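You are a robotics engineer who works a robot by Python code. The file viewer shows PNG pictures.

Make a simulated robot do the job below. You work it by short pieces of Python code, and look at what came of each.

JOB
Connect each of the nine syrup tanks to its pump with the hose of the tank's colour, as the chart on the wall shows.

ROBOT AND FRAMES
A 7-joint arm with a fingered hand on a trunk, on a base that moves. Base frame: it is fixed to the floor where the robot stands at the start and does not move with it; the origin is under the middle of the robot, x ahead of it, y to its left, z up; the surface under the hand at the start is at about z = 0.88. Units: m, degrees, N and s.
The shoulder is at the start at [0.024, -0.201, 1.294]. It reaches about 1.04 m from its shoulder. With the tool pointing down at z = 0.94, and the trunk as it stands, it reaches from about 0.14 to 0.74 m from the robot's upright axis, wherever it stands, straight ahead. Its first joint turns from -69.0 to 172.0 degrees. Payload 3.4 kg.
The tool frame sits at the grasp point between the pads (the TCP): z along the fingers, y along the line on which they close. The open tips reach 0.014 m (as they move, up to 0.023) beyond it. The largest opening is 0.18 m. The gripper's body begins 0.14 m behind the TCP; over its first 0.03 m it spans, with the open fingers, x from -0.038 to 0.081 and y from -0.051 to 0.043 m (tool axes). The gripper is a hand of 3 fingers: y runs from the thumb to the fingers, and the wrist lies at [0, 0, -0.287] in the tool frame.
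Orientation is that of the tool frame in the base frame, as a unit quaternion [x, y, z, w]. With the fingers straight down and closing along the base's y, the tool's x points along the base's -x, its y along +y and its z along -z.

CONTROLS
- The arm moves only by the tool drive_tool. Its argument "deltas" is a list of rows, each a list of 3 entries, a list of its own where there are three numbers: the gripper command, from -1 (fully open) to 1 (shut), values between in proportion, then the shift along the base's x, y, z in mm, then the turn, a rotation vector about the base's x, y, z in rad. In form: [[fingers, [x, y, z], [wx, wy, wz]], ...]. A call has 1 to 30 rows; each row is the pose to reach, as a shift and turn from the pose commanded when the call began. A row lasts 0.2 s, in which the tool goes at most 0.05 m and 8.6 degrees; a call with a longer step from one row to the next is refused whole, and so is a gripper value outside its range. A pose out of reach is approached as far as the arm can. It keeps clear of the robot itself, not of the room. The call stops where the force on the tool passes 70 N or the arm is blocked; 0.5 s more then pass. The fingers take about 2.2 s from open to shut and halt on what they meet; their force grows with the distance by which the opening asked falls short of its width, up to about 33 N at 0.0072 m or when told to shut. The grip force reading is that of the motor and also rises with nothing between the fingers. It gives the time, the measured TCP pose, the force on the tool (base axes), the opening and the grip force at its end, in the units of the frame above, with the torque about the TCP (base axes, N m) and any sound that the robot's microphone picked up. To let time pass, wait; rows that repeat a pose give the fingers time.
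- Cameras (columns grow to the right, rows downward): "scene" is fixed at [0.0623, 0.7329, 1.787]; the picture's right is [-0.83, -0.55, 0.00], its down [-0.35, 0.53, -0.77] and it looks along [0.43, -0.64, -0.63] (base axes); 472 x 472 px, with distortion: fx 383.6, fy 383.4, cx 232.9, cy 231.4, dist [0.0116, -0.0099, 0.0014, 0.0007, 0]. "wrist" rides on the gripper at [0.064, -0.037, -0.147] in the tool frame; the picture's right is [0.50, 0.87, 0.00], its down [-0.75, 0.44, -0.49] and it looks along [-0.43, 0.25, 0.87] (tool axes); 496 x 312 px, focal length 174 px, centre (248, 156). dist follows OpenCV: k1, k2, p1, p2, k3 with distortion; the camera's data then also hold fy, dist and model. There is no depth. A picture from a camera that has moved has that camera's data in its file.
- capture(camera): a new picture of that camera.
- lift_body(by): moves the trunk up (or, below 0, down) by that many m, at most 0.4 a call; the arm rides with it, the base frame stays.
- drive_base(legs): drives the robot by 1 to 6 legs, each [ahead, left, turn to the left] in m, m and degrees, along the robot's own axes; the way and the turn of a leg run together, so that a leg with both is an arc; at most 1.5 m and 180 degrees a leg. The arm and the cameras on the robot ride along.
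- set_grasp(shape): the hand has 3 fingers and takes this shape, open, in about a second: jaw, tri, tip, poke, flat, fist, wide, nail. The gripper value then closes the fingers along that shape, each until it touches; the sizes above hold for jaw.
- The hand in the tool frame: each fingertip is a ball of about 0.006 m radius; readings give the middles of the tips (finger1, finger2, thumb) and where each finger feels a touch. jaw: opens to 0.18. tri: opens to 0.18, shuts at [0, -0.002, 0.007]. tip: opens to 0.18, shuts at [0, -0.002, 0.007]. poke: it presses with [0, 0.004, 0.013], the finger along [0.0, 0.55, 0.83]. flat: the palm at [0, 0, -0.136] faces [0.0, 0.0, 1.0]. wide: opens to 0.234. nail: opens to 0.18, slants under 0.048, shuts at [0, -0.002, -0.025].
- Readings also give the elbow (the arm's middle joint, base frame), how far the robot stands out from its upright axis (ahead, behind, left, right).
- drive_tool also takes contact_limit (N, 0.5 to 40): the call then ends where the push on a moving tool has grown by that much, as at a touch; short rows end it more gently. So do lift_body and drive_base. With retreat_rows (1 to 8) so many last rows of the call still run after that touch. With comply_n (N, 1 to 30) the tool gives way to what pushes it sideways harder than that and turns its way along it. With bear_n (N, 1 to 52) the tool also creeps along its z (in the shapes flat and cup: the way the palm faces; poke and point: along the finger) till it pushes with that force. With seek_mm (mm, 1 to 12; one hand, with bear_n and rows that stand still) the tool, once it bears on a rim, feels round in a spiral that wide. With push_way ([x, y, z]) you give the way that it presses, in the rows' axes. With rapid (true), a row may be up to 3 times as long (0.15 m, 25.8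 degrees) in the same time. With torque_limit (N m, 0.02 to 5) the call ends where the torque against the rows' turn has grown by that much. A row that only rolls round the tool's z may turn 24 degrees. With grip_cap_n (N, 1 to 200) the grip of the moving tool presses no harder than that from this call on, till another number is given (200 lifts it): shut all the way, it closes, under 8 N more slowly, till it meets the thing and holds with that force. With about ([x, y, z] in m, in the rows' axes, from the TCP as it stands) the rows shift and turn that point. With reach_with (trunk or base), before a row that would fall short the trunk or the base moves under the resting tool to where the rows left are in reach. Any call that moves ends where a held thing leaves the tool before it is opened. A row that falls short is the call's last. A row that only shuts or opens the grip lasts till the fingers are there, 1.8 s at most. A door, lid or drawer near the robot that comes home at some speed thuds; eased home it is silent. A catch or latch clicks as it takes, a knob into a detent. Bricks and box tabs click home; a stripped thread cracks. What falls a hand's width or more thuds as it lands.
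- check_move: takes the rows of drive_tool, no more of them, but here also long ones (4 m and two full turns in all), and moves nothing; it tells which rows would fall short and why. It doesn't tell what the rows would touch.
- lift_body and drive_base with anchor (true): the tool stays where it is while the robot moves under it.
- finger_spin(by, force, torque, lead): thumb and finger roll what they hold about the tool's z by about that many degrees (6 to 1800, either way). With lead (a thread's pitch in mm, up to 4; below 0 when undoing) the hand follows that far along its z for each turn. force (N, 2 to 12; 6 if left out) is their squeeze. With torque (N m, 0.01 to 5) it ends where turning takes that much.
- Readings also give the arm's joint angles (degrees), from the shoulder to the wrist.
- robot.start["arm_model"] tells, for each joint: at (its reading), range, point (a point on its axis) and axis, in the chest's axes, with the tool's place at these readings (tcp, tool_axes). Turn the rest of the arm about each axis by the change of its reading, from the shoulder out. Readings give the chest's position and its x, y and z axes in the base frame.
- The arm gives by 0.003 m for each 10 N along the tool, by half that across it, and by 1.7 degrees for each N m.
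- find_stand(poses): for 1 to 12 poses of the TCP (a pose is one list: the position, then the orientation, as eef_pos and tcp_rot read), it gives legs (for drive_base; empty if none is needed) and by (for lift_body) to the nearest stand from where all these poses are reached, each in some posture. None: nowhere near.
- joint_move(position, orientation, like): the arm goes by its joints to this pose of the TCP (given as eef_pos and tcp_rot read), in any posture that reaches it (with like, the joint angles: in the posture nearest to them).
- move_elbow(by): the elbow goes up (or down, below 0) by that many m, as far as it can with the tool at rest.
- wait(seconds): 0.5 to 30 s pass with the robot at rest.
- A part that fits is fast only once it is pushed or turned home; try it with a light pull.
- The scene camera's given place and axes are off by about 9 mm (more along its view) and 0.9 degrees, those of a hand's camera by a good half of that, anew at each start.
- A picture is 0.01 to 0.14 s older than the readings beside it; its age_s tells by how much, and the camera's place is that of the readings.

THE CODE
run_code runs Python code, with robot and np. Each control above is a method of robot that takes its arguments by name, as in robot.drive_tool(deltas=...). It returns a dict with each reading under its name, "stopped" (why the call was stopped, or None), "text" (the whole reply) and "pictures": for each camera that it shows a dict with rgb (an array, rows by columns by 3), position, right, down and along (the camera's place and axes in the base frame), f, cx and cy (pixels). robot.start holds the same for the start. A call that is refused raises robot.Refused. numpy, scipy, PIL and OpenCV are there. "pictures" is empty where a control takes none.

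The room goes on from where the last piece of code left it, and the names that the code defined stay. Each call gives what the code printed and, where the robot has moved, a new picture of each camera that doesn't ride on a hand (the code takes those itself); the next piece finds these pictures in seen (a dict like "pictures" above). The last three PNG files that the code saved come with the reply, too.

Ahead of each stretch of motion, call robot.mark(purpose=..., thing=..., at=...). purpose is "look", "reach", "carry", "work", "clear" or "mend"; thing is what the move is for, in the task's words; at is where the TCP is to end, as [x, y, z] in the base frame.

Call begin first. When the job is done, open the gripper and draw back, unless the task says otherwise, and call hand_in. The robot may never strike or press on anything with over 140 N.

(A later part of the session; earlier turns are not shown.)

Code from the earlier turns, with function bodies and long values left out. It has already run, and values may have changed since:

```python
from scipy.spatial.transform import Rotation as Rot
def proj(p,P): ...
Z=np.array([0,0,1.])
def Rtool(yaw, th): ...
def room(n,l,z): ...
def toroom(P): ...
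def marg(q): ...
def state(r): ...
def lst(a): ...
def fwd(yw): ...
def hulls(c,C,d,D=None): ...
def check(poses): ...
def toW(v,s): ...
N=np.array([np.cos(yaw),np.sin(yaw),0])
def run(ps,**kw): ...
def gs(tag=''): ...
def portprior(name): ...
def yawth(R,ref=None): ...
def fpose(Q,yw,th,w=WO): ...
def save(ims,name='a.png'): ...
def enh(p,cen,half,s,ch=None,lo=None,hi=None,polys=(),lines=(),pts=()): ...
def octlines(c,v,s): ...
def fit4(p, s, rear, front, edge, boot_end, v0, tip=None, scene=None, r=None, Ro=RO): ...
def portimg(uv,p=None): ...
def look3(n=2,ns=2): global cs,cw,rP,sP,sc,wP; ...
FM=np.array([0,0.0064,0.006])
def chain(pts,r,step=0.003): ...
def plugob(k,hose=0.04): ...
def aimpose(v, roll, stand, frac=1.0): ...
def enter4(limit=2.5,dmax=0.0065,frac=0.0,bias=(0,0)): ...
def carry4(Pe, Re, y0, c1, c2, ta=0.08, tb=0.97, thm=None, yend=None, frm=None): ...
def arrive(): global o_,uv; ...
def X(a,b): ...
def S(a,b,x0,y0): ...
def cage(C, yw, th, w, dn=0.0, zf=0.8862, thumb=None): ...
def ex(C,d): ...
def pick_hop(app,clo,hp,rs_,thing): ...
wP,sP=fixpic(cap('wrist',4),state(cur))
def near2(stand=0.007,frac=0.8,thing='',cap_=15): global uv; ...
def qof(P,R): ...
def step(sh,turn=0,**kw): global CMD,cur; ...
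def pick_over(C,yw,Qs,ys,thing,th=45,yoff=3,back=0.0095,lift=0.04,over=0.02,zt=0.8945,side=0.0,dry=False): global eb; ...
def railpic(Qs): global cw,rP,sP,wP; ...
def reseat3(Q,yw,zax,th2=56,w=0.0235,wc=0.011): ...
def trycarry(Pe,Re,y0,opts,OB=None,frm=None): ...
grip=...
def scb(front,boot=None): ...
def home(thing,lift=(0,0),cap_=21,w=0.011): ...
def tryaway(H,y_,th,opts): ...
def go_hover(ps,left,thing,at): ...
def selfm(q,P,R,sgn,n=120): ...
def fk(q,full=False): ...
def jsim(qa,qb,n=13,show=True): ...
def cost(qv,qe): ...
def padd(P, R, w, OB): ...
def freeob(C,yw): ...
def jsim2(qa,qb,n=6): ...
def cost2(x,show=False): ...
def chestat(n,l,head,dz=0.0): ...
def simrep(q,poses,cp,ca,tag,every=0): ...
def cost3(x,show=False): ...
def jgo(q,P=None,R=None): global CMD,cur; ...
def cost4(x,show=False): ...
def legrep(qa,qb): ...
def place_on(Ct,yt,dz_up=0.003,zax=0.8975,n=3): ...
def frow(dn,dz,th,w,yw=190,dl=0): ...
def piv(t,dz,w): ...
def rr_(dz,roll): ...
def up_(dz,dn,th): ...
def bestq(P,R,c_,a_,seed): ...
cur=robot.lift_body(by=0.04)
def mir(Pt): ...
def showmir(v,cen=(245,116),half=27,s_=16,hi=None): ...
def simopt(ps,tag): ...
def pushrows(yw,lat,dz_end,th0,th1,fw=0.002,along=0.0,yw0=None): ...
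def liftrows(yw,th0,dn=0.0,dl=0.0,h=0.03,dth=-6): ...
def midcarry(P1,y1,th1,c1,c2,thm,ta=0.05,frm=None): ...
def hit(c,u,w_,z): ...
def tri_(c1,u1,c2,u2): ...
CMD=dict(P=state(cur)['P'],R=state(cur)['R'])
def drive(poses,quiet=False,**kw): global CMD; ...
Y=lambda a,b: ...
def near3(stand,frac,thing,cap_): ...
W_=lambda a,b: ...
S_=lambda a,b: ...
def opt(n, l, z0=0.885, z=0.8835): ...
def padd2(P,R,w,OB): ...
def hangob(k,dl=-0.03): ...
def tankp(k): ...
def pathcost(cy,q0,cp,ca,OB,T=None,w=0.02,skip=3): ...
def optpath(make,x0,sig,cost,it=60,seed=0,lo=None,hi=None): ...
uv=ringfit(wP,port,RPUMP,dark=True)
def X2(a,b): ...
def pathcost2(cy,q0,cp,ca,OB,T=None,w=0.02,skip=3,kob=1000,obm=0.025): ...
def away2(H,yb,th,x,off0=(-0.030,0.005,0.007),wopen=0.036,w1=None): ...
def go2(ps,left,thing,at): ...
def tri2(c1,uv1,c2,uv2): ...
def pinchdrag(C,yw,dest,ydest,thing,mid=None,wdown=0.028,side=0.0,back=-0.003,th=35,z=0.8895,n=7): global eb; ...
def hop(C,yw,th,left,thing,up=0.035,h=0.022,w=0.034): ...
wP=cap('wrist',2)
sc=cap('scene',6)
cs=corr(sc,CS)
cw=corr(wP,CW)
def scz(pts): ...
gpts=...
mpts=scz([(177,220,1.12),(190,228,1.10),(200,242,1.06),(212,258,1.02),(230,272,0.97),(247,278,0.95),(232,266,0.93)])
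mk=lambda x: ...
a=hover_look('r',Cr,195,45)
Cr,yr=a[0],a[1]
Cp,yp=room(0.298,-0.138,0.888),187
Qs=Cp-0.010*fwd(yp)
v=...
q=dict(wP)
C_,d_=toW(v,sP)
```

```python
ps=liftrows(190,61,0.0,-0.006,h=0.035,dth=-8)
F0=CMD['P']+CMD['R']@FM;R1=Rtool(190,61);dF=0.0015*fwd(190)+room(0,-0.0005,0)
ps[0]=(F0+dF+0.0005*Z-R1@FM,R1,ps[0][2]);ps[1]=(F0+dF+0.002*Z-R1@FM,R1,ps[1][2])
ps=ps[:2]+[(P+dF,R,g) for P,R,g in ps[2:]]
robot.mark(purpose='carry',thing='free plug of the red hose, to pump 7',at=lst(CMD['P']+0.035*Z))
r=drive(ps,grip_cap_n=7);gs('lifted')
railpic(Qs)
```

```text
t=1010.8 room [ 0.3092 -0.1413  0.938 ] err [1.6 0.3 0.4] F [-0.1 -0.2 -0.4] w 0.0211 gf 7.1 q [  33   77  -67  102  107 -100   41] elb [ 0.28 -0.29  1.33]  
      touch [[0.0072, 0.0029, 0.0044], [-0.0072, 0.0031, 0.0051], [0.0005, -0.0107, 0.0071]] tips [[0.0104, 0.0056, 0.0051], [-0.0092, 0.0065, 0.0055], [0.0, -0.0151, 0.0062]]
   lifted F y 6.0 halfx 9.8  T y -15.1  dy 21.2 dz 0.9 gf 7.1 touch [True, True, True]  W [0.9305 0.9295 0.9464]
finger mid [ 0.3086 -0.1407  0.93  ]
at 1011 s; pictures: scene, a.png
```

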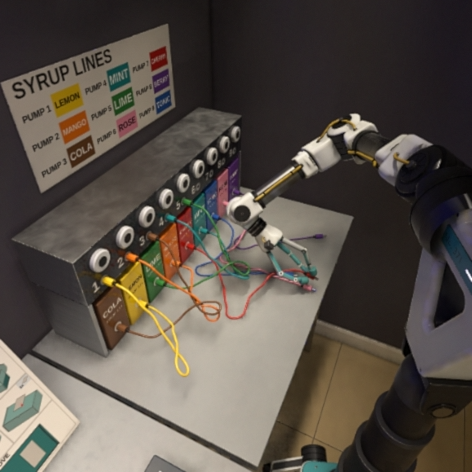

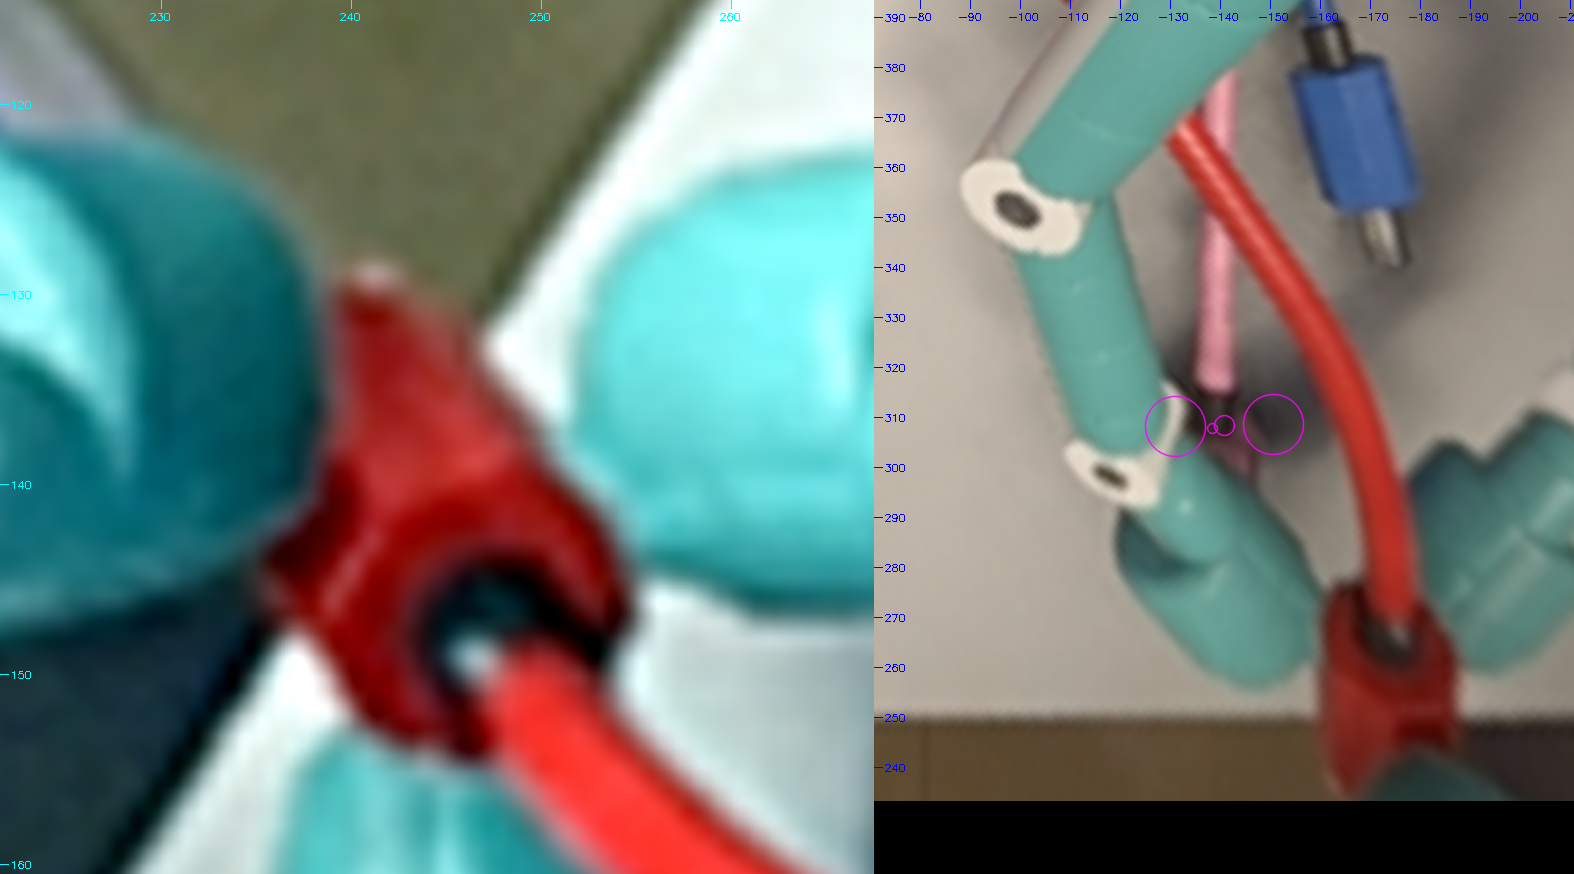

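```python
port=portprior(7)+room(0,-0.0015,-0.0005)
v=fit4(wP,sP,{0:X(325,615),1:X(385,515),2:X(500,482),3:X(600,505),4:X(635,590)},{2:X(380,265),3:X(465,305)},[X(268,590),X(345,710),X(520,400),X(570,470)],X(540,705),np.array([0,-0.004,0.010,72,0,0]))
q=dict(wP);q['rgb']=255*(wP['rgb']/255)**0.55;C_,d_=toW(v,sP)
save([enh(q,(245,140),23,19,lines=octlines(cw,v,sP),polys=hulls(cw,C_,d_)[1:])],'a.png')
port0=port.copy();tests=[]
for k,roll in((7,35),(6,-40),(8,-40),(8,35),(9,35)):
    port=portprior(k);tests.append(('P%d %d'%(k,roll),)+aimpose(v,roll,0.0)+(np.array([60,90,-100,115,-40,-50,-10. if roll>0 else -100]),))
port=port0
for nm,C,yw,th in(('pink45',room(0.306,-0.136,0.888),185,45),('blue45',room(0.375,-0.158,0.888),207,45),('blue58',room(0.376,-0.158,0.896),207,58),('vio45',room(0.34,-0.394,0.888),215,45),('vio58',room(0.34,-0.394,0.896),215,58)):
    tests.append((nm,)+fpose(C,yw,th)+(np.array([50,75,-85,100,105,-95,40.]),))
for bl,hd in((0.2,30),(0.14,30),(0.08,30),(0.08,20)):
    c_,a_=chestat(-0.011,bl,hd);print('base l',bl,hd)
    for nm,P,R,seed in tests:
        q_,e=bestq(P,R,c_,a_,seed);print('   ',nm,q_.round(0),'m %.0f e %.3f'%(marg(q_),e),'elb',toroom(c_+a_@fk(q_,True)[2][3]).round(2))
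```

```text
v [ -0.0026  -0.0035   0.0124  71.6826  -5.8    -46.1653] sd [0.7 0.4 1.7 1.  0.9 1.6] 
res [-0.7  0.7 -0.4 -0.1  0.3 -1.5  0.8  0.5 -0.1  2.4 -1.8 -0.  -0.3  0.2  1.5 -0.1 -1.  -1.  -0.9 -0.6  1.   0.3 -0.2  1.1]
along [-10.9  -8.8  -2.4] above [-6.4 -7.4 12.9] side [10.7 -8.7  1.2] tip px [236.6 130.5] dir [-0.942 -0.114 -0.316] tip rel [-429.7  128.7 -195.4]
base l 0.2 30
    P7 35 [ 34. 107. -88.  96. -81. -34.  42.] m 40 e 0.000 elb [ 0.18 -0.35  1.49]
    P6 -40 [ 27.  92. -82. 117. -34. -73. -83.] m 27 e 0.000 elb [ 0.24 -0.33  1.4 ]
    P8 -40 [ 23. 103. -87.  98. -48. -56. -54.] m 44 e 0.000 elb [ 0.2  -0.34  1.47]
    P8 35 [ 27. 107. -85.  82. -98. -38.  65.] m 40 e 0.000 elb [ 0.19 -0.34  1.5 ]
    P9 35 [  11.  104.  -78.   64. -105.  -47.   83.] m 43 e 0.000 elb [ 0.22 -0.34  1.48]
    pink45 [ 41.  80. -82. 105. 105. -85.  43.] m 30 e 0.000 elb [ 0.28 -0.3   1.35]
    blue45 [ 59.  71. -98.  98.  97. -94.  29.] m 21 e 0.000 elb [ 0.33 -0.26  1.34]
    blue58 [  66.   60. -110.   83.  107. -101.   23.] m 14 e 0.000 elb [ 0.38 -0.21  1.32]
    vio45 [ 36.  84. -83.  87.  86. -87.  -1.] m 28 e 0.000 elb [ 0.26 -0.32  1.37]
    vio58 [  49.   74. -100.   75.   88.  -98.   -3.] m 17 e 0.000 elb [ 0.31 -0.28  1.33]
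base l 0.14 30
    P7 35 [ 32. 106. -86. 104. -67. -37.  25.] m 40 e 0.000 elb [ 0.19 -0.4   1.48]
    P6 -40 [ 29.  85. -80. 120. -31. -80. -92.] m 24 e 0.000 elb [ 0.26 -0.38  1.36]
    P8 -40 [ 24. 101. -85. 105. -42. -61. -64.] m 39 e 0.000 elb [ 0.21 -0.4   1.46]
    P8 35 [ 34. 108. -88.  91. -88. -34.  50.] m 39 e 0.000 elb [ 0.18 -0.41  1.49]
    P9 35 [  22.  107.  -82.   76. -101.  -41.   72.] m 40 e 0.000 elb [ 0.2 -0.4  1.5]
    pink45 [ 45.  76. -84. 109. 105. -84.  50.] m 31 e 0.000 elb [ 0.3  -0.35  1.34]
    blue45 [  62.   66. -100.  100.   99.  -93.   35.] m 22 e 0.000 elb [ 0.36 -0.3   1.33]
    blue58 [  67.   56. -110.   84.  110. -101.   29.] m 14 e 0.000 elb [ 0.4  -0.24  1.32]
    vio45 [ 40.  83. -85.  94.  86. -90.   8.] m 25 e 0.000 elb [ 0.27 -0.37  1.36]
    vio58 [  54.   73. -103.   83.   91.  -99.    6.] m 16 e 0.000 elb [ 0.32 -0.33  1.33]
base l 0.08 30
    P7 35 [ 31. 102. -84. 111. -55. -41.  10.] m 33 e 0.000 elb [ 0.2  -0.46  1.47]
    P6 -40 [  28.   76.  -77.  121.  -30.  -86. -100.] m 23 e 0.000 elb [ 0.28 -0.42  1.32]
    P8 -40 [ 26.  97. -84. 112. -38. -67. -74.] m 32 e 0.000 elb [ 0.22 -0.46  1.44]
    P8 35 [ 33. 107. -87. 100. -74. -36.  33.] m 40 e 0.000 elb [ 0.18 -0.47  1.49]
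    P9 35 [ 31. 108. -87.  87. -94. -36.  58.] m 39 e 0.000 elb [ 0.18 -0.46  1.5 ]
    pink45 [ 48.  71. -85. 111. 105. -83.  58.] m 32 e 0.000 elb [ 0.32 -0.38  1.32]
    blue45 [  65.   60. -102.  100.  102.  -92.   41.] m 23 e 0.000 elb [ 0.38 -0.33  1.32]
    blue58 [  68.   50. -109.   84.  114. -100.   34.] m 15 e 0.000 elb [ 0.41 -0.27  1.31]
    vio45 [ 45.  81. -89. 100.  87. -92.  16.] m 23 e 0.000 elb [ 0.28 -0.42  1.36]
    vio58 [  58.   71. -106.   88.   94. -100.   13.] m 15 e 0.000 elb [ 0.33 -0.38  1.33]
base l 0.08 20
    P7 35 [ 38.  90. -81. 109. -48. -33.  -7.] m 35 e 0.000 elb [ 0.15 -0.49  1.4 ]
    P6 -40 [  36.   64.  -79.  116.  -31.  -81. -109.] m 28 e 0.000 elb [ 0.23 -0.42  1.27]
    P8 -40 [ 34.  86. -81. 109. -37. -60. -88.] m 35 e 0.000 elb [ 0.16 -0.48  1.37]
    P8 35 [ 41.  96. -82.  97. -73. -24.  23.] m 47 e 0.000 elb [ 0.13 -0.49  1.43]
    P9 35 [  37.   98.  -75.   85. -108.  -20.   61.] m 49 e 0.000 elb [ 0.12 -0.49  1.44]
    pink45 [ 59.  59. -95. 105. 106. -87.  57.] m 28 e 0.000 elb [ 0.3  -0.38  1.3 ]
    blue45 [  71.   47. -107.   94.  103.  -94.   39.] m 21 e 0.000 elb [ 0.36 -0.32  1.32]
    blue58 [  72.   36. -114.   76.  115. -102.   31.] m 13 e 0.000 elb [ 0.39 -0.25  1.31]
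    vio45 [  62.   69. -103.   95.   86.  -96.   14.] m 19 e 0.000 elb [ 0.26 -0.43  1.34]
    vio58 [  68.   58. -114.   82.   95. -103.   12.] m 12 e 0.000 elb [ 0.32 -0.38  1.32]
at 1011 s; pictures: a.png
```

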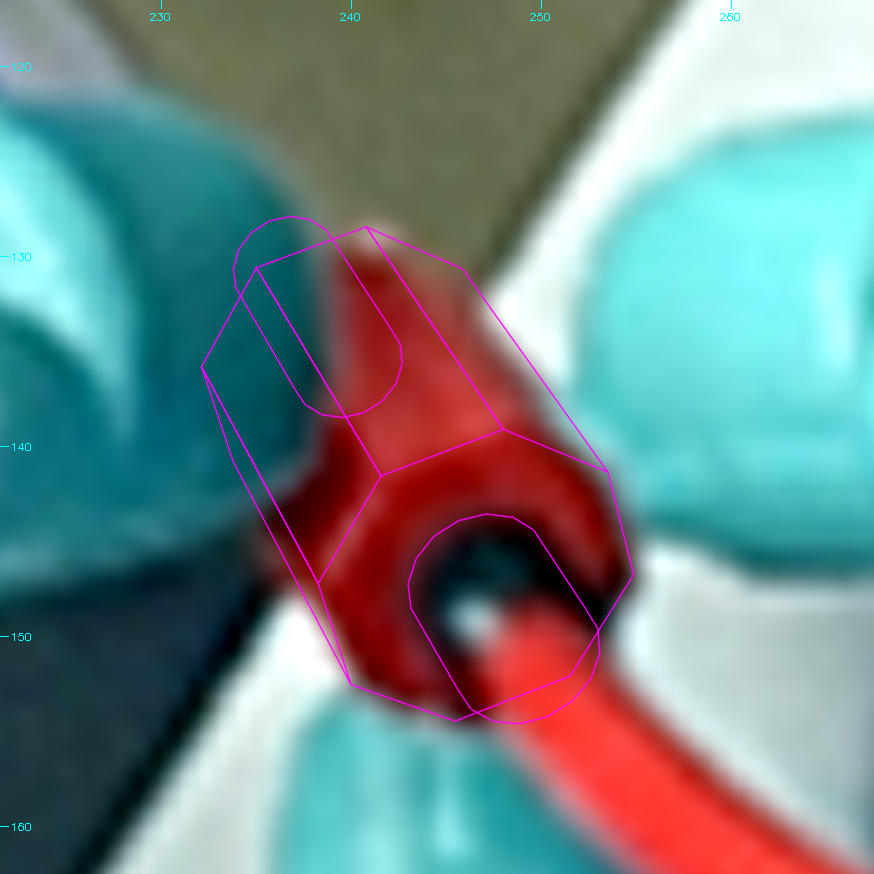

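```python
Pe,Re=aimpose(v,35,0.018);s=state(cur)
OBh=np.vstack([plugob(4,0.02),plugob(5,0.02),chain(mpts,0.008,0.008),chain(gpts,0.008,0.008)])
mk=lambda x:carry4(Pe,Re,190,room(*x[:3]),room(*x[3:6]),ta=x[6],tb=x[7],thm=x[8])
LO=[-0.1,-0.2,0.09,-0.25,-0.1,-0.06,0.04,0.8,15];HI=[0.25,0.15,0.3,-0.08,0.1,0.12,0.25,0.95,65]
cy,xc=optpath(mk,[0.08,-0.06,0.14,-0.14,0.0,0.0,0.06,0.94,45],[0.03]*6+[0.03,0.02,5],lambda p:pathcost2(p,s['q'],s['cp'],s['ca'],OBh,tankp(5)),it=50,lo=LO,hi=HI)
print([(toroom(P).round(2).tolist(),np.round(yawth(R,280)).tolist()) for P,R,g in cy[::4]]);print(check(cy[:30])[:100])
```

```text
[0.084, -0.05, 0.106, -0.143, -0.084, -0.034, 0.178, 0.949, 32.565] 5.99 {'n': 38, 'err': np.float64(0.0), 'mg': 8, 'cl': array([0.05 , 0.043, 0.053, 0.253]), 'ob': np.float64(0.026), 'ez': np.float64(1.33), 'ln': np.float64(0.44), 'dT': np.float64(0.399), 'q': array([  66.,  111., -111.,   97.,  -90.,  -25.,   40.]), 'iob': 3}
[([0.31, -0.14, 0.94], [190.0, 53.0]), ([0.33, -0.15, 0.96], [190.0, 53.0]), ([0.36, -0.18, 0.99], [193.0, 51.0]), ([0.39, -0.21, 1.02], [220.0, 39.0]), ([0.43, -0.24, 1.05], [248.0, 33.0]), ([0.48, -0.27, 1.07], [275.0, 33.0]), ([0.52, -0.29, 1.08], [297.0, 38.0]), ([0.57, -0.3, 1.1], [323.0, 50.0]), ([0.62, -0.29, 1.11], [356.0, 69.0]), ([0.64, -0.28, 1.12], [362.0, 72.0])]
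every row is in reach
fingertips at the last pose, as now bent (base frame): [[0.615, -0.214, 1.092]
at 1011 s; pictures: scene
```

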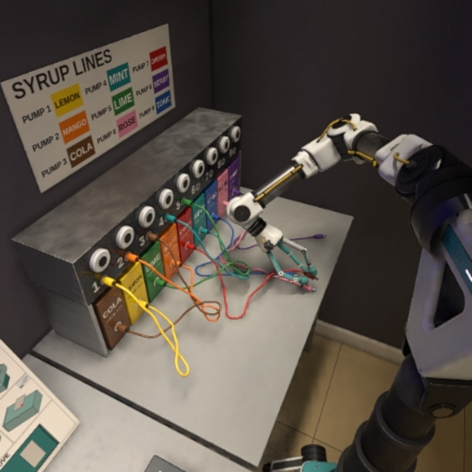

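```python
def retime(ps,frm=None,vmax=0.035,wmax=8.45):
    frm=frm or (CMD['P'],CMD['R'],grip);al=[frm]+list(ps)
    d=np.array([max(np.linalg.norm(b[0]-a[0])/vmax,np.degrees(Rot.from_matrix(b[1]@a[1].T).magnitude())/wmax,1e-4) for a,b in zip(al,al[1:])]);s_=np.r_[0,np.cumsum(d)]
    for n in range(5,60):
        w_=np.ones(n);w_[:3]=[0.25,0.55,0.85];w_[-3:]=[0.8,0.5,0.2]
        if w_.sum()>=s_[-1]*1.003: break
    out=[]
    for t in np.cumsum(w_)/w_.sum()*s_[-1]:
        i=min(np.searchsorted(s_,t,side='right')-1,len(d)-1);u=min(1,(t-s_[i])/d[i]);a,b=al[i],al[i+1]
        out.append((a[0]+u*(b[0]-a[0]),Rot.from_rotvec(u*Rot.from_matrix(b[1]@a[1].T).as_rotvec()).as_matrix()@a[1],a[2]+u*(b[2]-a[2])))
    return out
cy2=retime(cy);print(len(cy2));t=check(cy2[:30]);print(t[:100])
if 'every row' in t:
    robot.mark(purpose='carry',thing='free plug of the red hose, to pump 7',at=lst(Pe))
    r=run(cy2,grip_cap_n=7.5);gs('arrived');print(r.get('heard'))
    arrive()
```

```text
27
every row is in reach
fingertips at the last pose, as now bent (base frame): [[0.682, -0.18, 1.109],
t=1017.4 room [ 0.6453 -0.2787  1.1201] err [-0.2 -1.5 -0.4] F [-1.1  1.1 -0.1] w 0.0195 gf 7.4 q [  71  112 -114   99  -88  -23   37] elb [ 0.11 -0.36  1.45]  
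      touch [[0.0063, 0.0022, 0.0046], [-0.0071, 0.0032, 0.006], [0.0, -0.0109, 0.007]] tips [[0.0099, 0.0053, 0.0054], [-0.01, 0.0055, 0.0064], [0.0003, -0.0149, 0.0072]]
   arrived F y 5.4 halfx 9.9  T y -14.9  dy 20.3 dz 1.3 gf 7.4 touch [True, True, True]  W [1.1087 1.1197 1.129 ]
None
ring px [231.82 125.27] shift [-0.54  0.34] n 35 rms 0.29
wrist x0,y0 222 115 s19 | scene x0,y0 203 161 s36 offset 874
at 1018 s; pictures: scene, p.png, a.png, b.png
```

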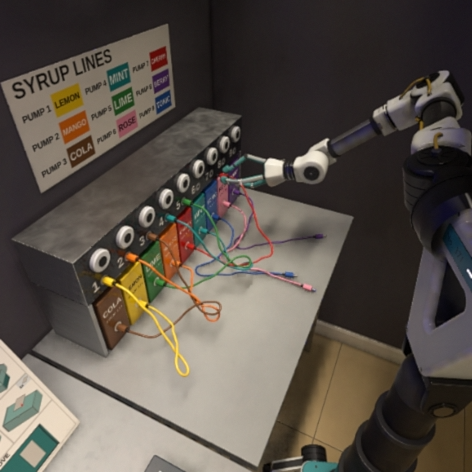

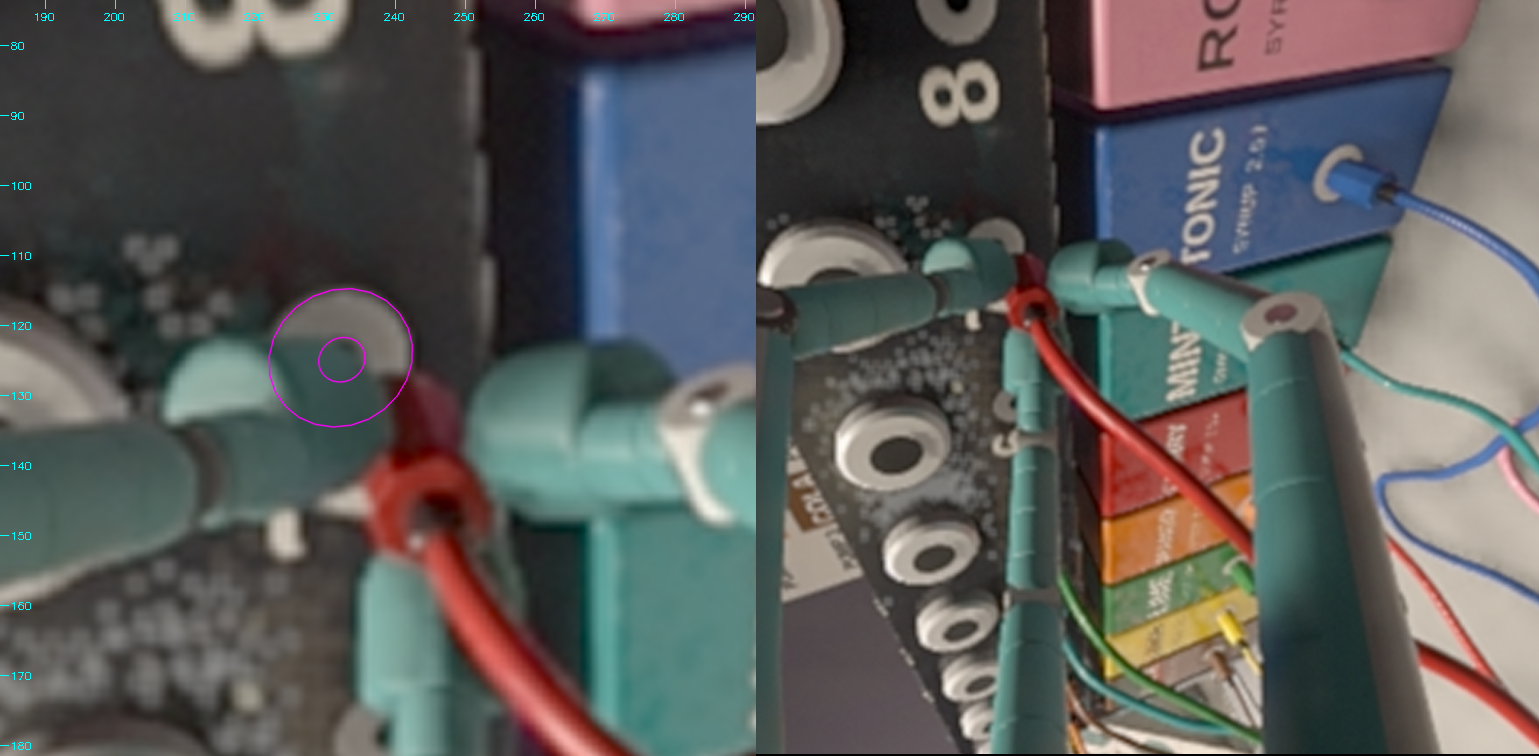

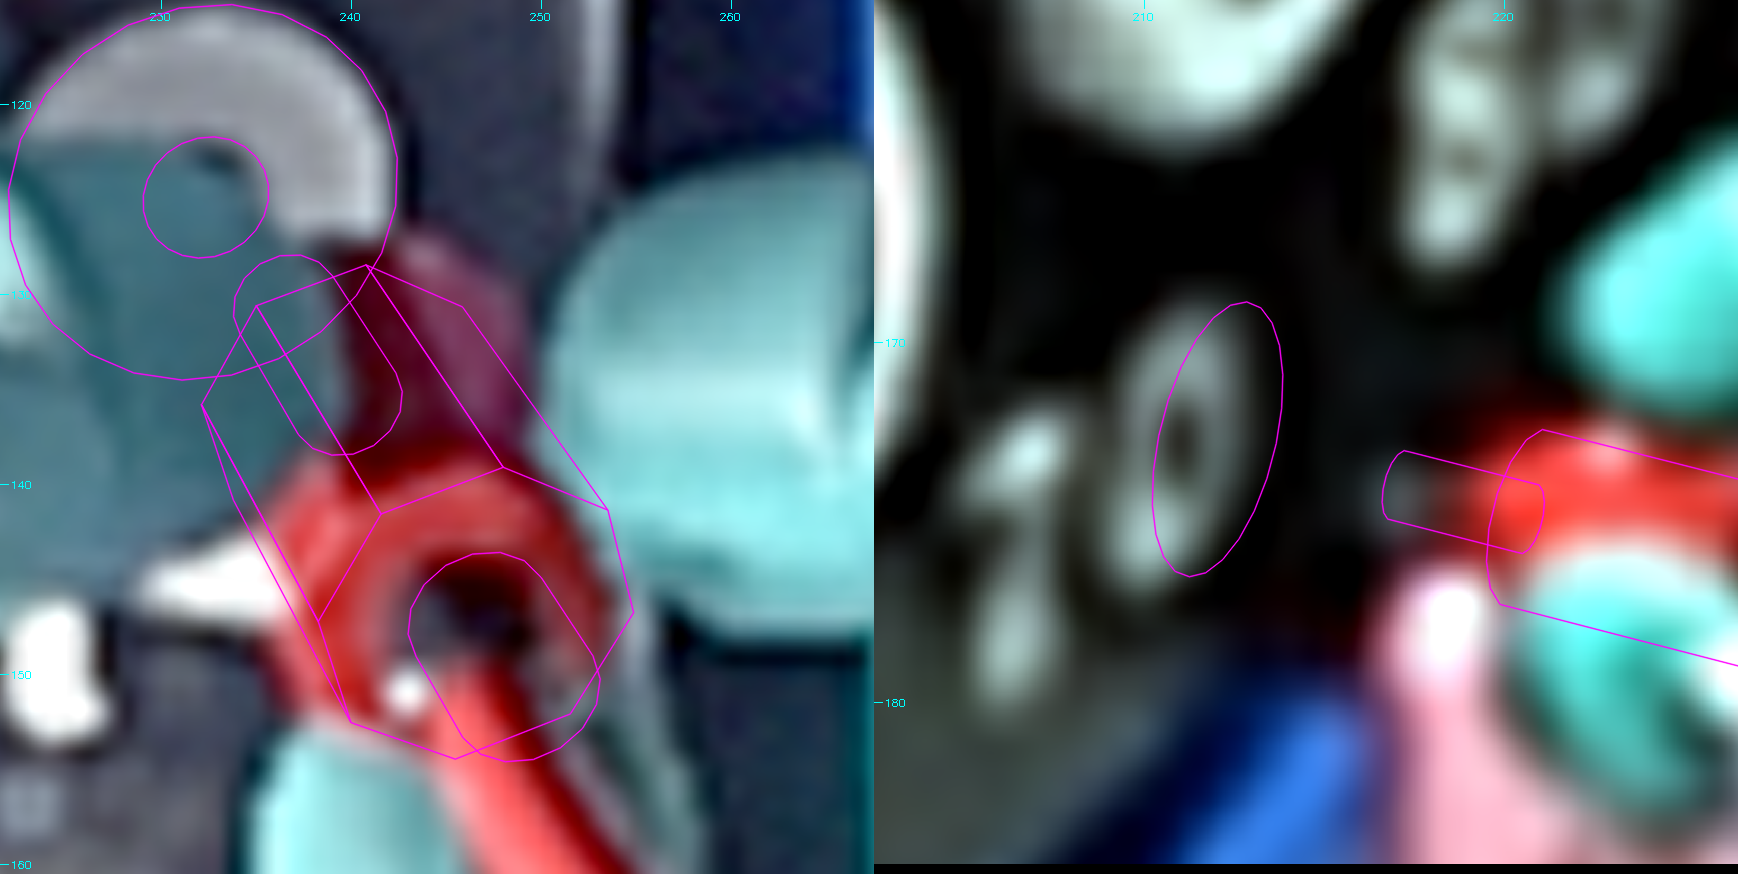

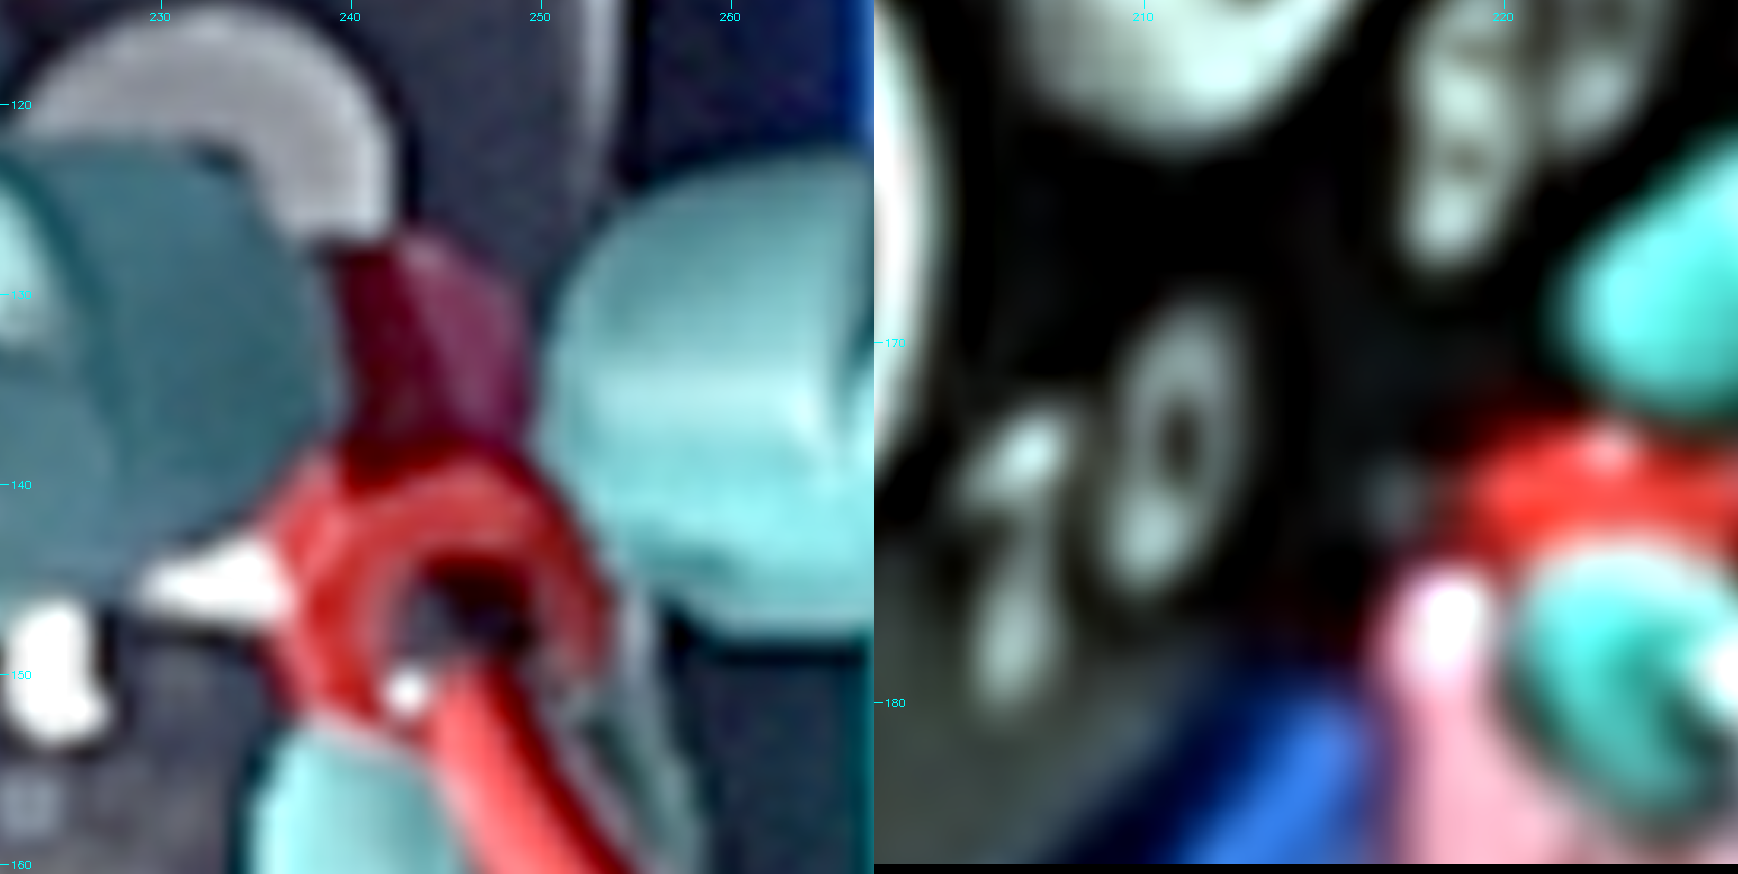

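```python
port=portimg(uv);print(toroom(port))
o_=np.array(S(1181,447,203,161))-proj(cs,port)[0];print(o_)
v=fit4(wP,sP,{0:X(290,595),1:X(348,495),2:X(475,452),3:X(568,495),4:X(612,605)},{2:X(405,228),3:X(515,272)},[X(268,650),X(300,715),X(540,380)],X(480,725),v,scene=scb(S(1497,508,203,161)))
q=dict(wP);q['rgb']=255*(wP['rgb']/255)**0.55;C_,d_=toW(v,sP);cc=proj(cs,C_)[0]
save([enh(q,(245,138),23,19,lines=octlines(cw,v,sP),polys=hulls(cw,C_,d_)[1:]),enh(sc,cc,12,36,polys=[h+o_ for h in hulls(cs,C_,d_)])],'a.png');print(int(cc[0]-12),int(cc[1]-12))
```

```text
[ 0.7025 -0.2756  1.1216]
[-0.8063  0.2888]
v [ -0.0006  -0.0045   0.0109  78.2094   1.7814 -45.3693] sd [0.4 0.3 1.1 0.9 0.9 1.8] 
res [-1.6  0.6 -1.   0.5 -0.9  1.   1.2  1.7 -0.4  0.9 -0.2 -0.1 -1.3  0.3  3.1  2.2  0.2 -1.1 -1.9  1.3  1.8 -0.4 -1.   0.1  1.5]
along [-7.1 -6.8 -1.5] above [-8.4 -8.8 11. ] side [  9.5 -10.4  -0.3] tip px [240.3 127.7] dir [ 0.984 -0.046 -0.169] tip rel [-20.2  -4.4  -5.6]
212 163
at 1018 s; pictures: a.png
```

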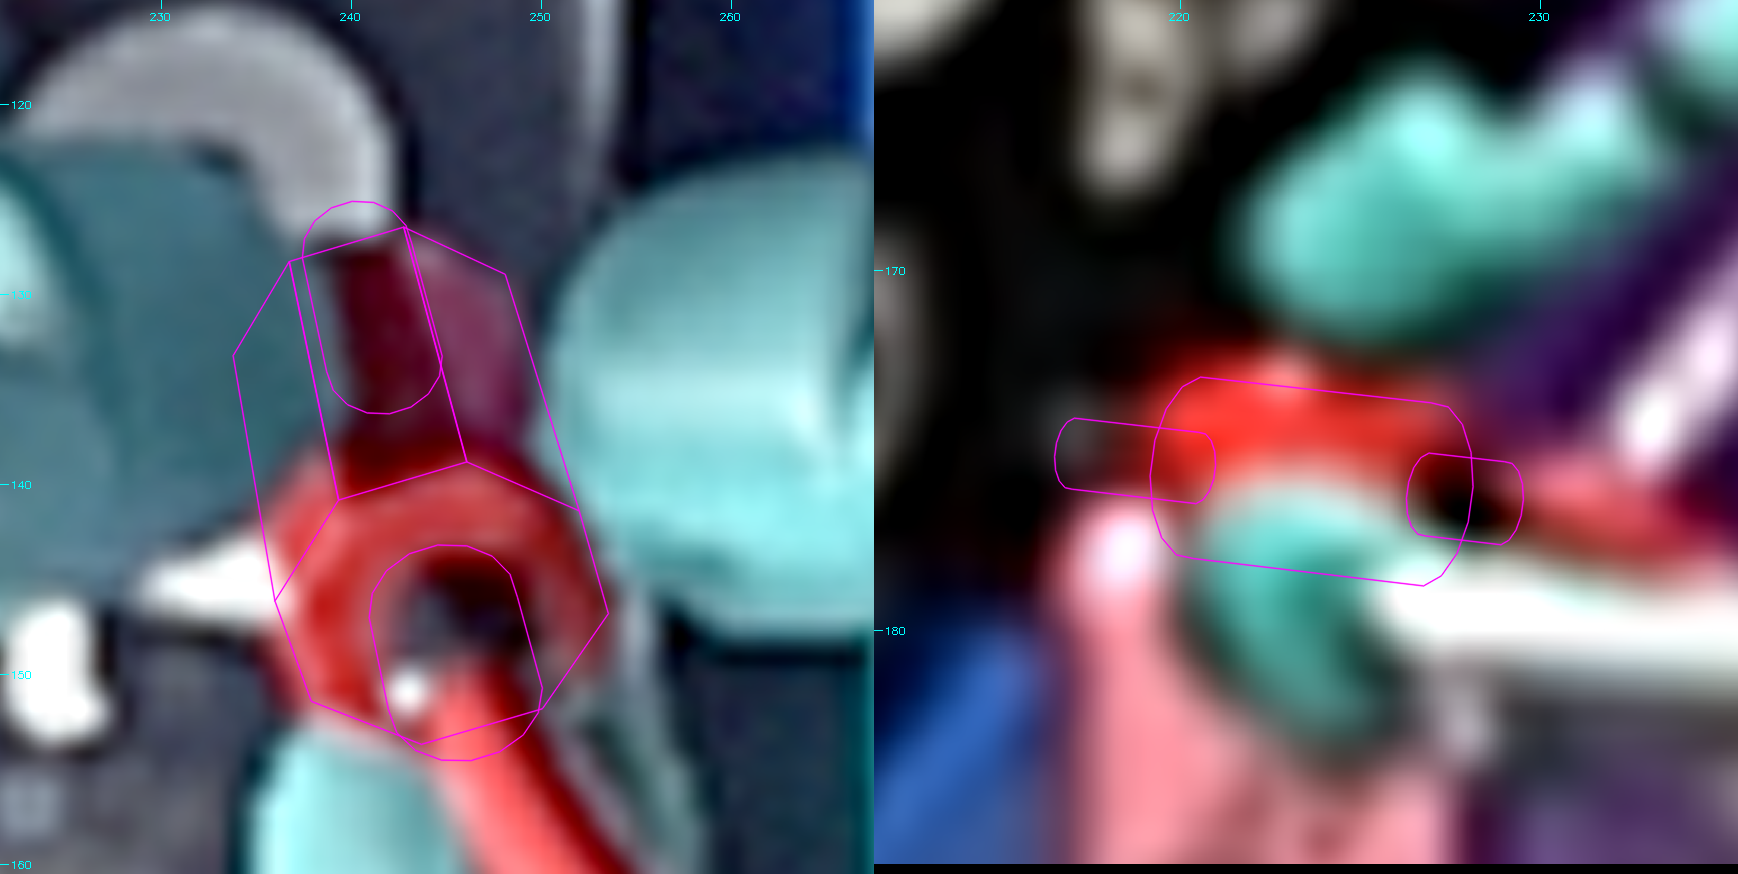

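```python
v=fit4(wP,sP,{0:X(290,595),1:X(348,495),2:X(475,452),3:X(568,495),4:X(612,605)},{2:X(405,232),3:X(515,275)},[X(268,650),X(300,715),X(540,380)],X(480,725),v,tip=X(350,278),scene=scb(S(1497,508,203,161),S(1468,500,212,163)))
near2(0.008,0.8,'red plug into pump 7',cap_=11)
```

```text
v [ -0.0008  -0.0044   0.0106  78.9184  -0.0873 -45.414 ] sd [0.4 0.2 0.9 0.6 0.6 1.5] 
res [-1.6  0.5 -1.   0.2 -0.8  0.6  1.2  1.4 -0.3  1.  -0.5  0.7 -1.6  1.4  3.   2.   0.6 -1.  -2.3  0.5 -1.3  1.3  1.8  0.1 -0.1 -0.5 -1.  -0.   1.6]
along [-7.  -6.  -1.3] above [-8.5 -8.9 11. ] side [  9.5 -10.4  -0.1] tip px [240.1 128.7] dir [ 0.987 -0.013 -0.161] tip rel [-20.4  -3.3  -5.2]
t=1019.7 room [ 0.659  -0.2746  1.1208] err [ 1.2 -0.3 -0.1] F [ 0.5  0.4 -1.1] w 0.0204 gf 11.0 q [  73  108 -120   95  -88  -36   35] elb [ 0.13 -0.36  1.43]  
      touch [[0.0059, 0.0031, 0.0052], [-0.0055, 0.0021, 0.0054], [-0.0003, -0.0107, 0.0068]] tips [[0.0083, 0.0041, 0.0052], [-0.0092, 0.0057, 0.0047], [-0.0005, -0.0147, 0.0069]]
   near F y 4.9 halfx 8.8  T y -14.7  dy 19.6 dz 1.9 gf 11.0 touch [True, True, True]  W [1.1118 1.1208 1.1315]
ring px [240.2  124.82] shift [ 0.53 -1.09] n 40 rms 0.21
wrist x0,y0 222 115 s19 | scene x0,y0 203 161 s36 offset 874
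at 1020 s; pictures: scene, p.png, a.png, b.png
```

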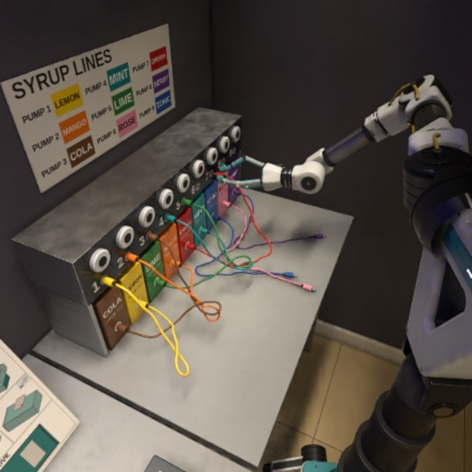

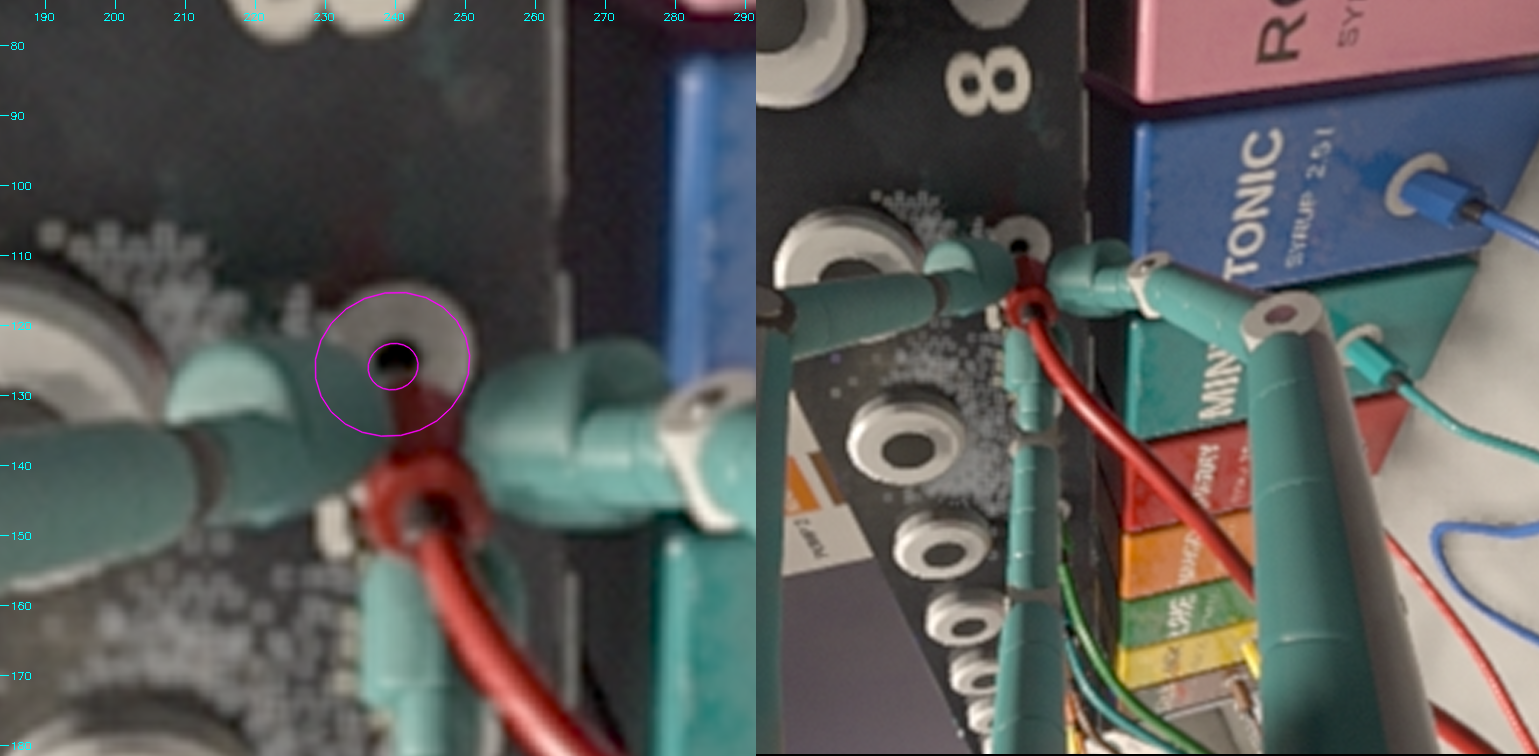

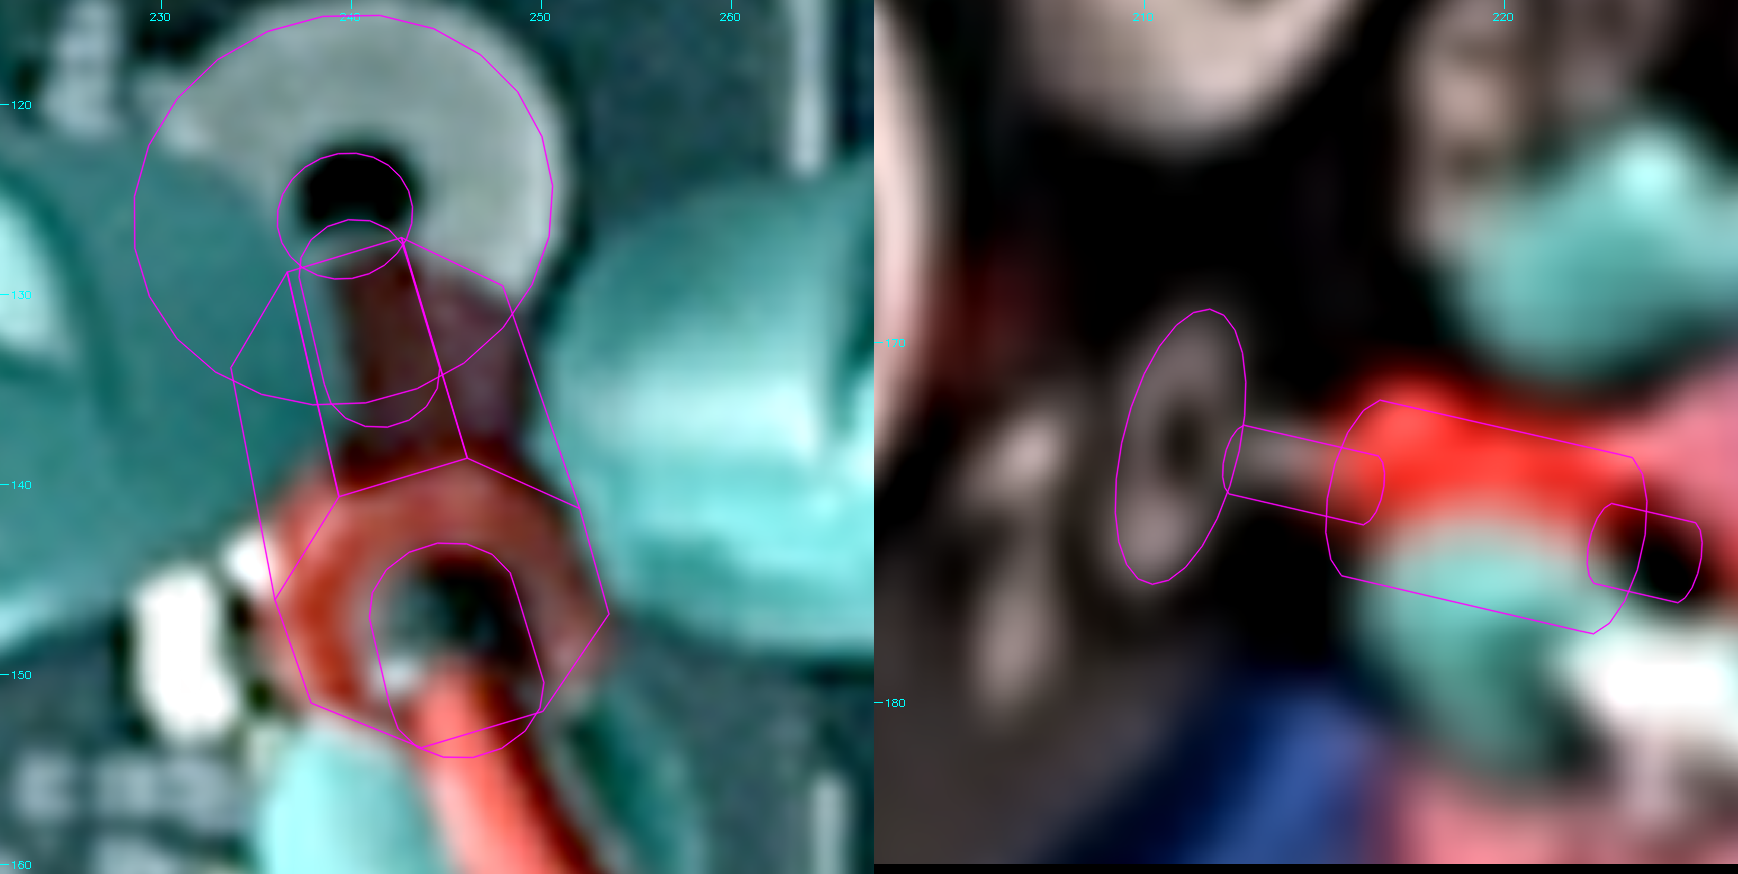

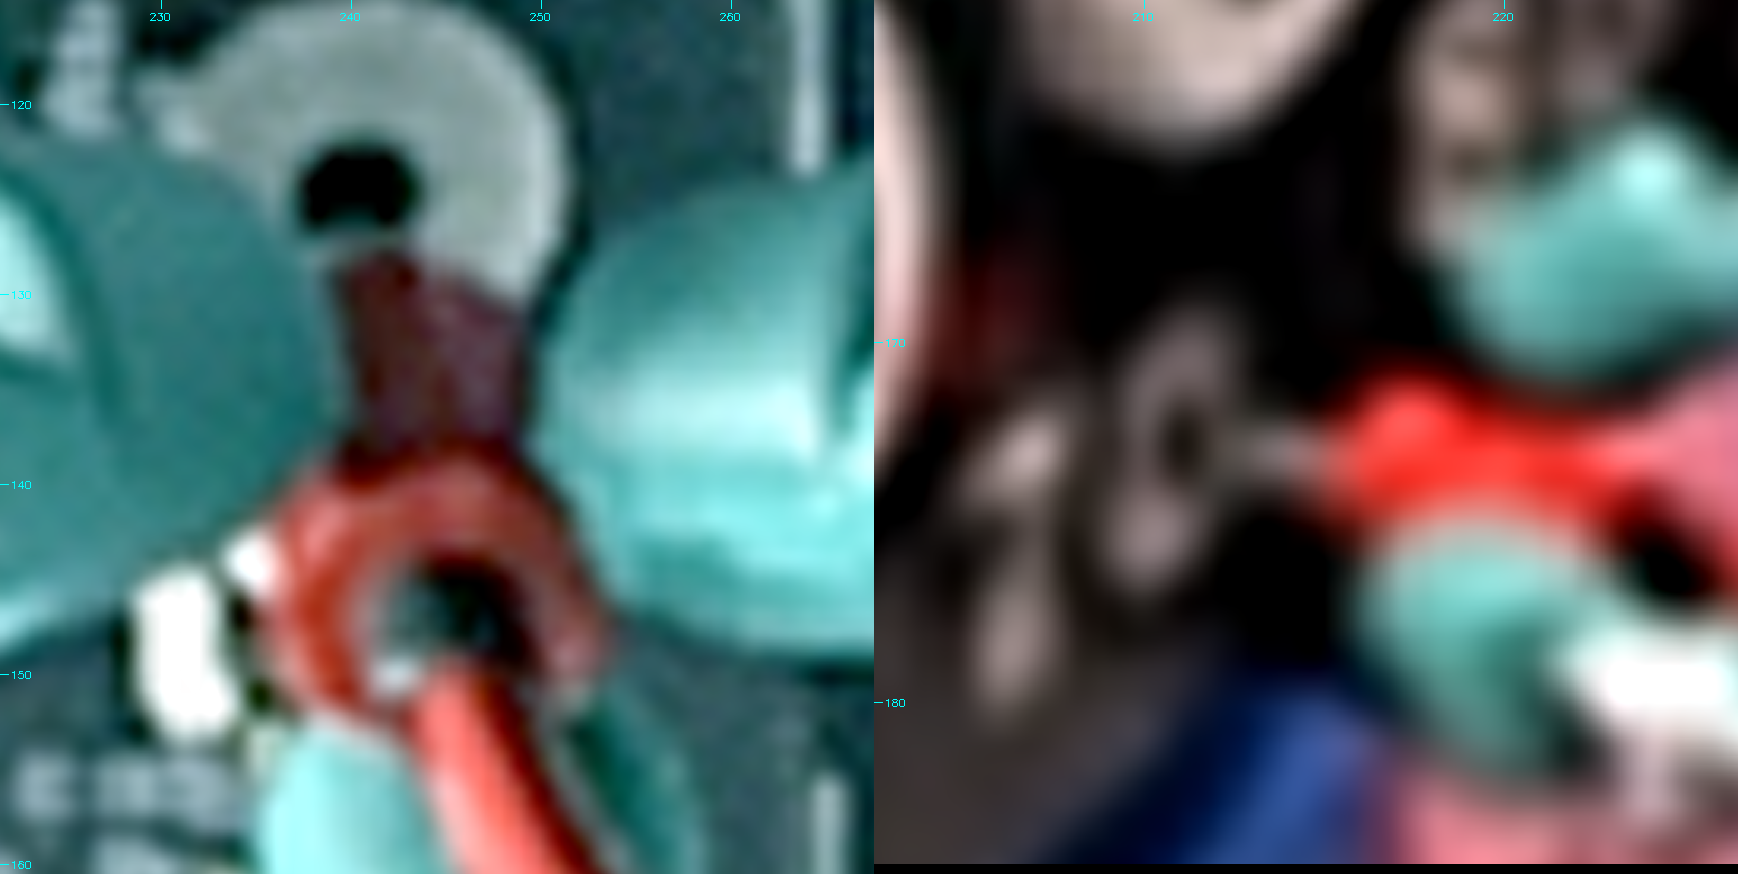

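```python
port=portimg(uv);print(toroom(port))
o_=np.array(S(1181,445,203,161))-proj(cs,port)[0]
v=fit4(wP,sP,{0:X(268,590),1:X(340,487),2:X(472,452),3:X(570,500),4:X(614,620)},{2:X(408,250),3:X(515,298)},[X(260,650),X(295,712),X(542,400)],X(468,725),v,tip=X(358,280),scene=scb(S(1355,472,203,161),S(1660,560,203,161)))
robot.mark(purpose='work',thing='red plug into pump 7',at=lst(CMD['P']+0.022*N))
dep=enter4(frac=0.5)
look3(1,2)
```

```text
[ 0.7025 -0.2769  1.1208]
v [ -0.0008  -0.0045   0.0095  80.4976  -0.5282 -43.5475] sd [0.4 0.2 0.9 0.6 0.6 1.5] 
res [-0.2  0.7 -0.6  0.7 -0.7  0.8  0.7  1.7 -1.3  0.5 -0.  -0.5 -0.9  0.1  2.8  1.2  0.3 -0.9 -2.1  0.2  0.3  0.9  0.9 -0.5 -0.9 -0.9 -1.4 -0.   1.7]
along [-5.8 -6.3 -0.9] above [-7.8 -9.3 10.4] side [ 7.8 -9.7 -0.9] tip px [240.4 129.3] dir [ 0.999  0.016 -0.047] tip rel [-7.4  2.   1.1]
t=1021.8 room [ 0.6693 -0.2764  1.119 ] err [-0.9  0.7  0.3] F [-1.9  0.3 -0.1] w 0.0206 gf 11.6 q [  73  106 -121   93  -86  -38   35] elb [ 0.15 -0.36  1.43] STOP stopped in row 5: the force on the tool changed by as much as was asked; th 
      touch [[0.006, 0.0033, 0.0048], [-0.0064, 0.003, 0.0051], [0.0004, -0.0115, 0.0067]] tips [[0.0083, 0.0041, 0.0052], [-0.0092, 0.0057, 0.0047], [-0.0005, -0.0147, 0.0069]]
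in [ 2.9 -0.3  0.1]
   entered F y 4.9 halfx 8.8  T y -14.7  dy 19.6 dz 1.9 gf 11.6 touch [True, True, True]  W [1.1101 1.119  1.1299]
at 1022 s; pictures: scene, p.png, a.png
```

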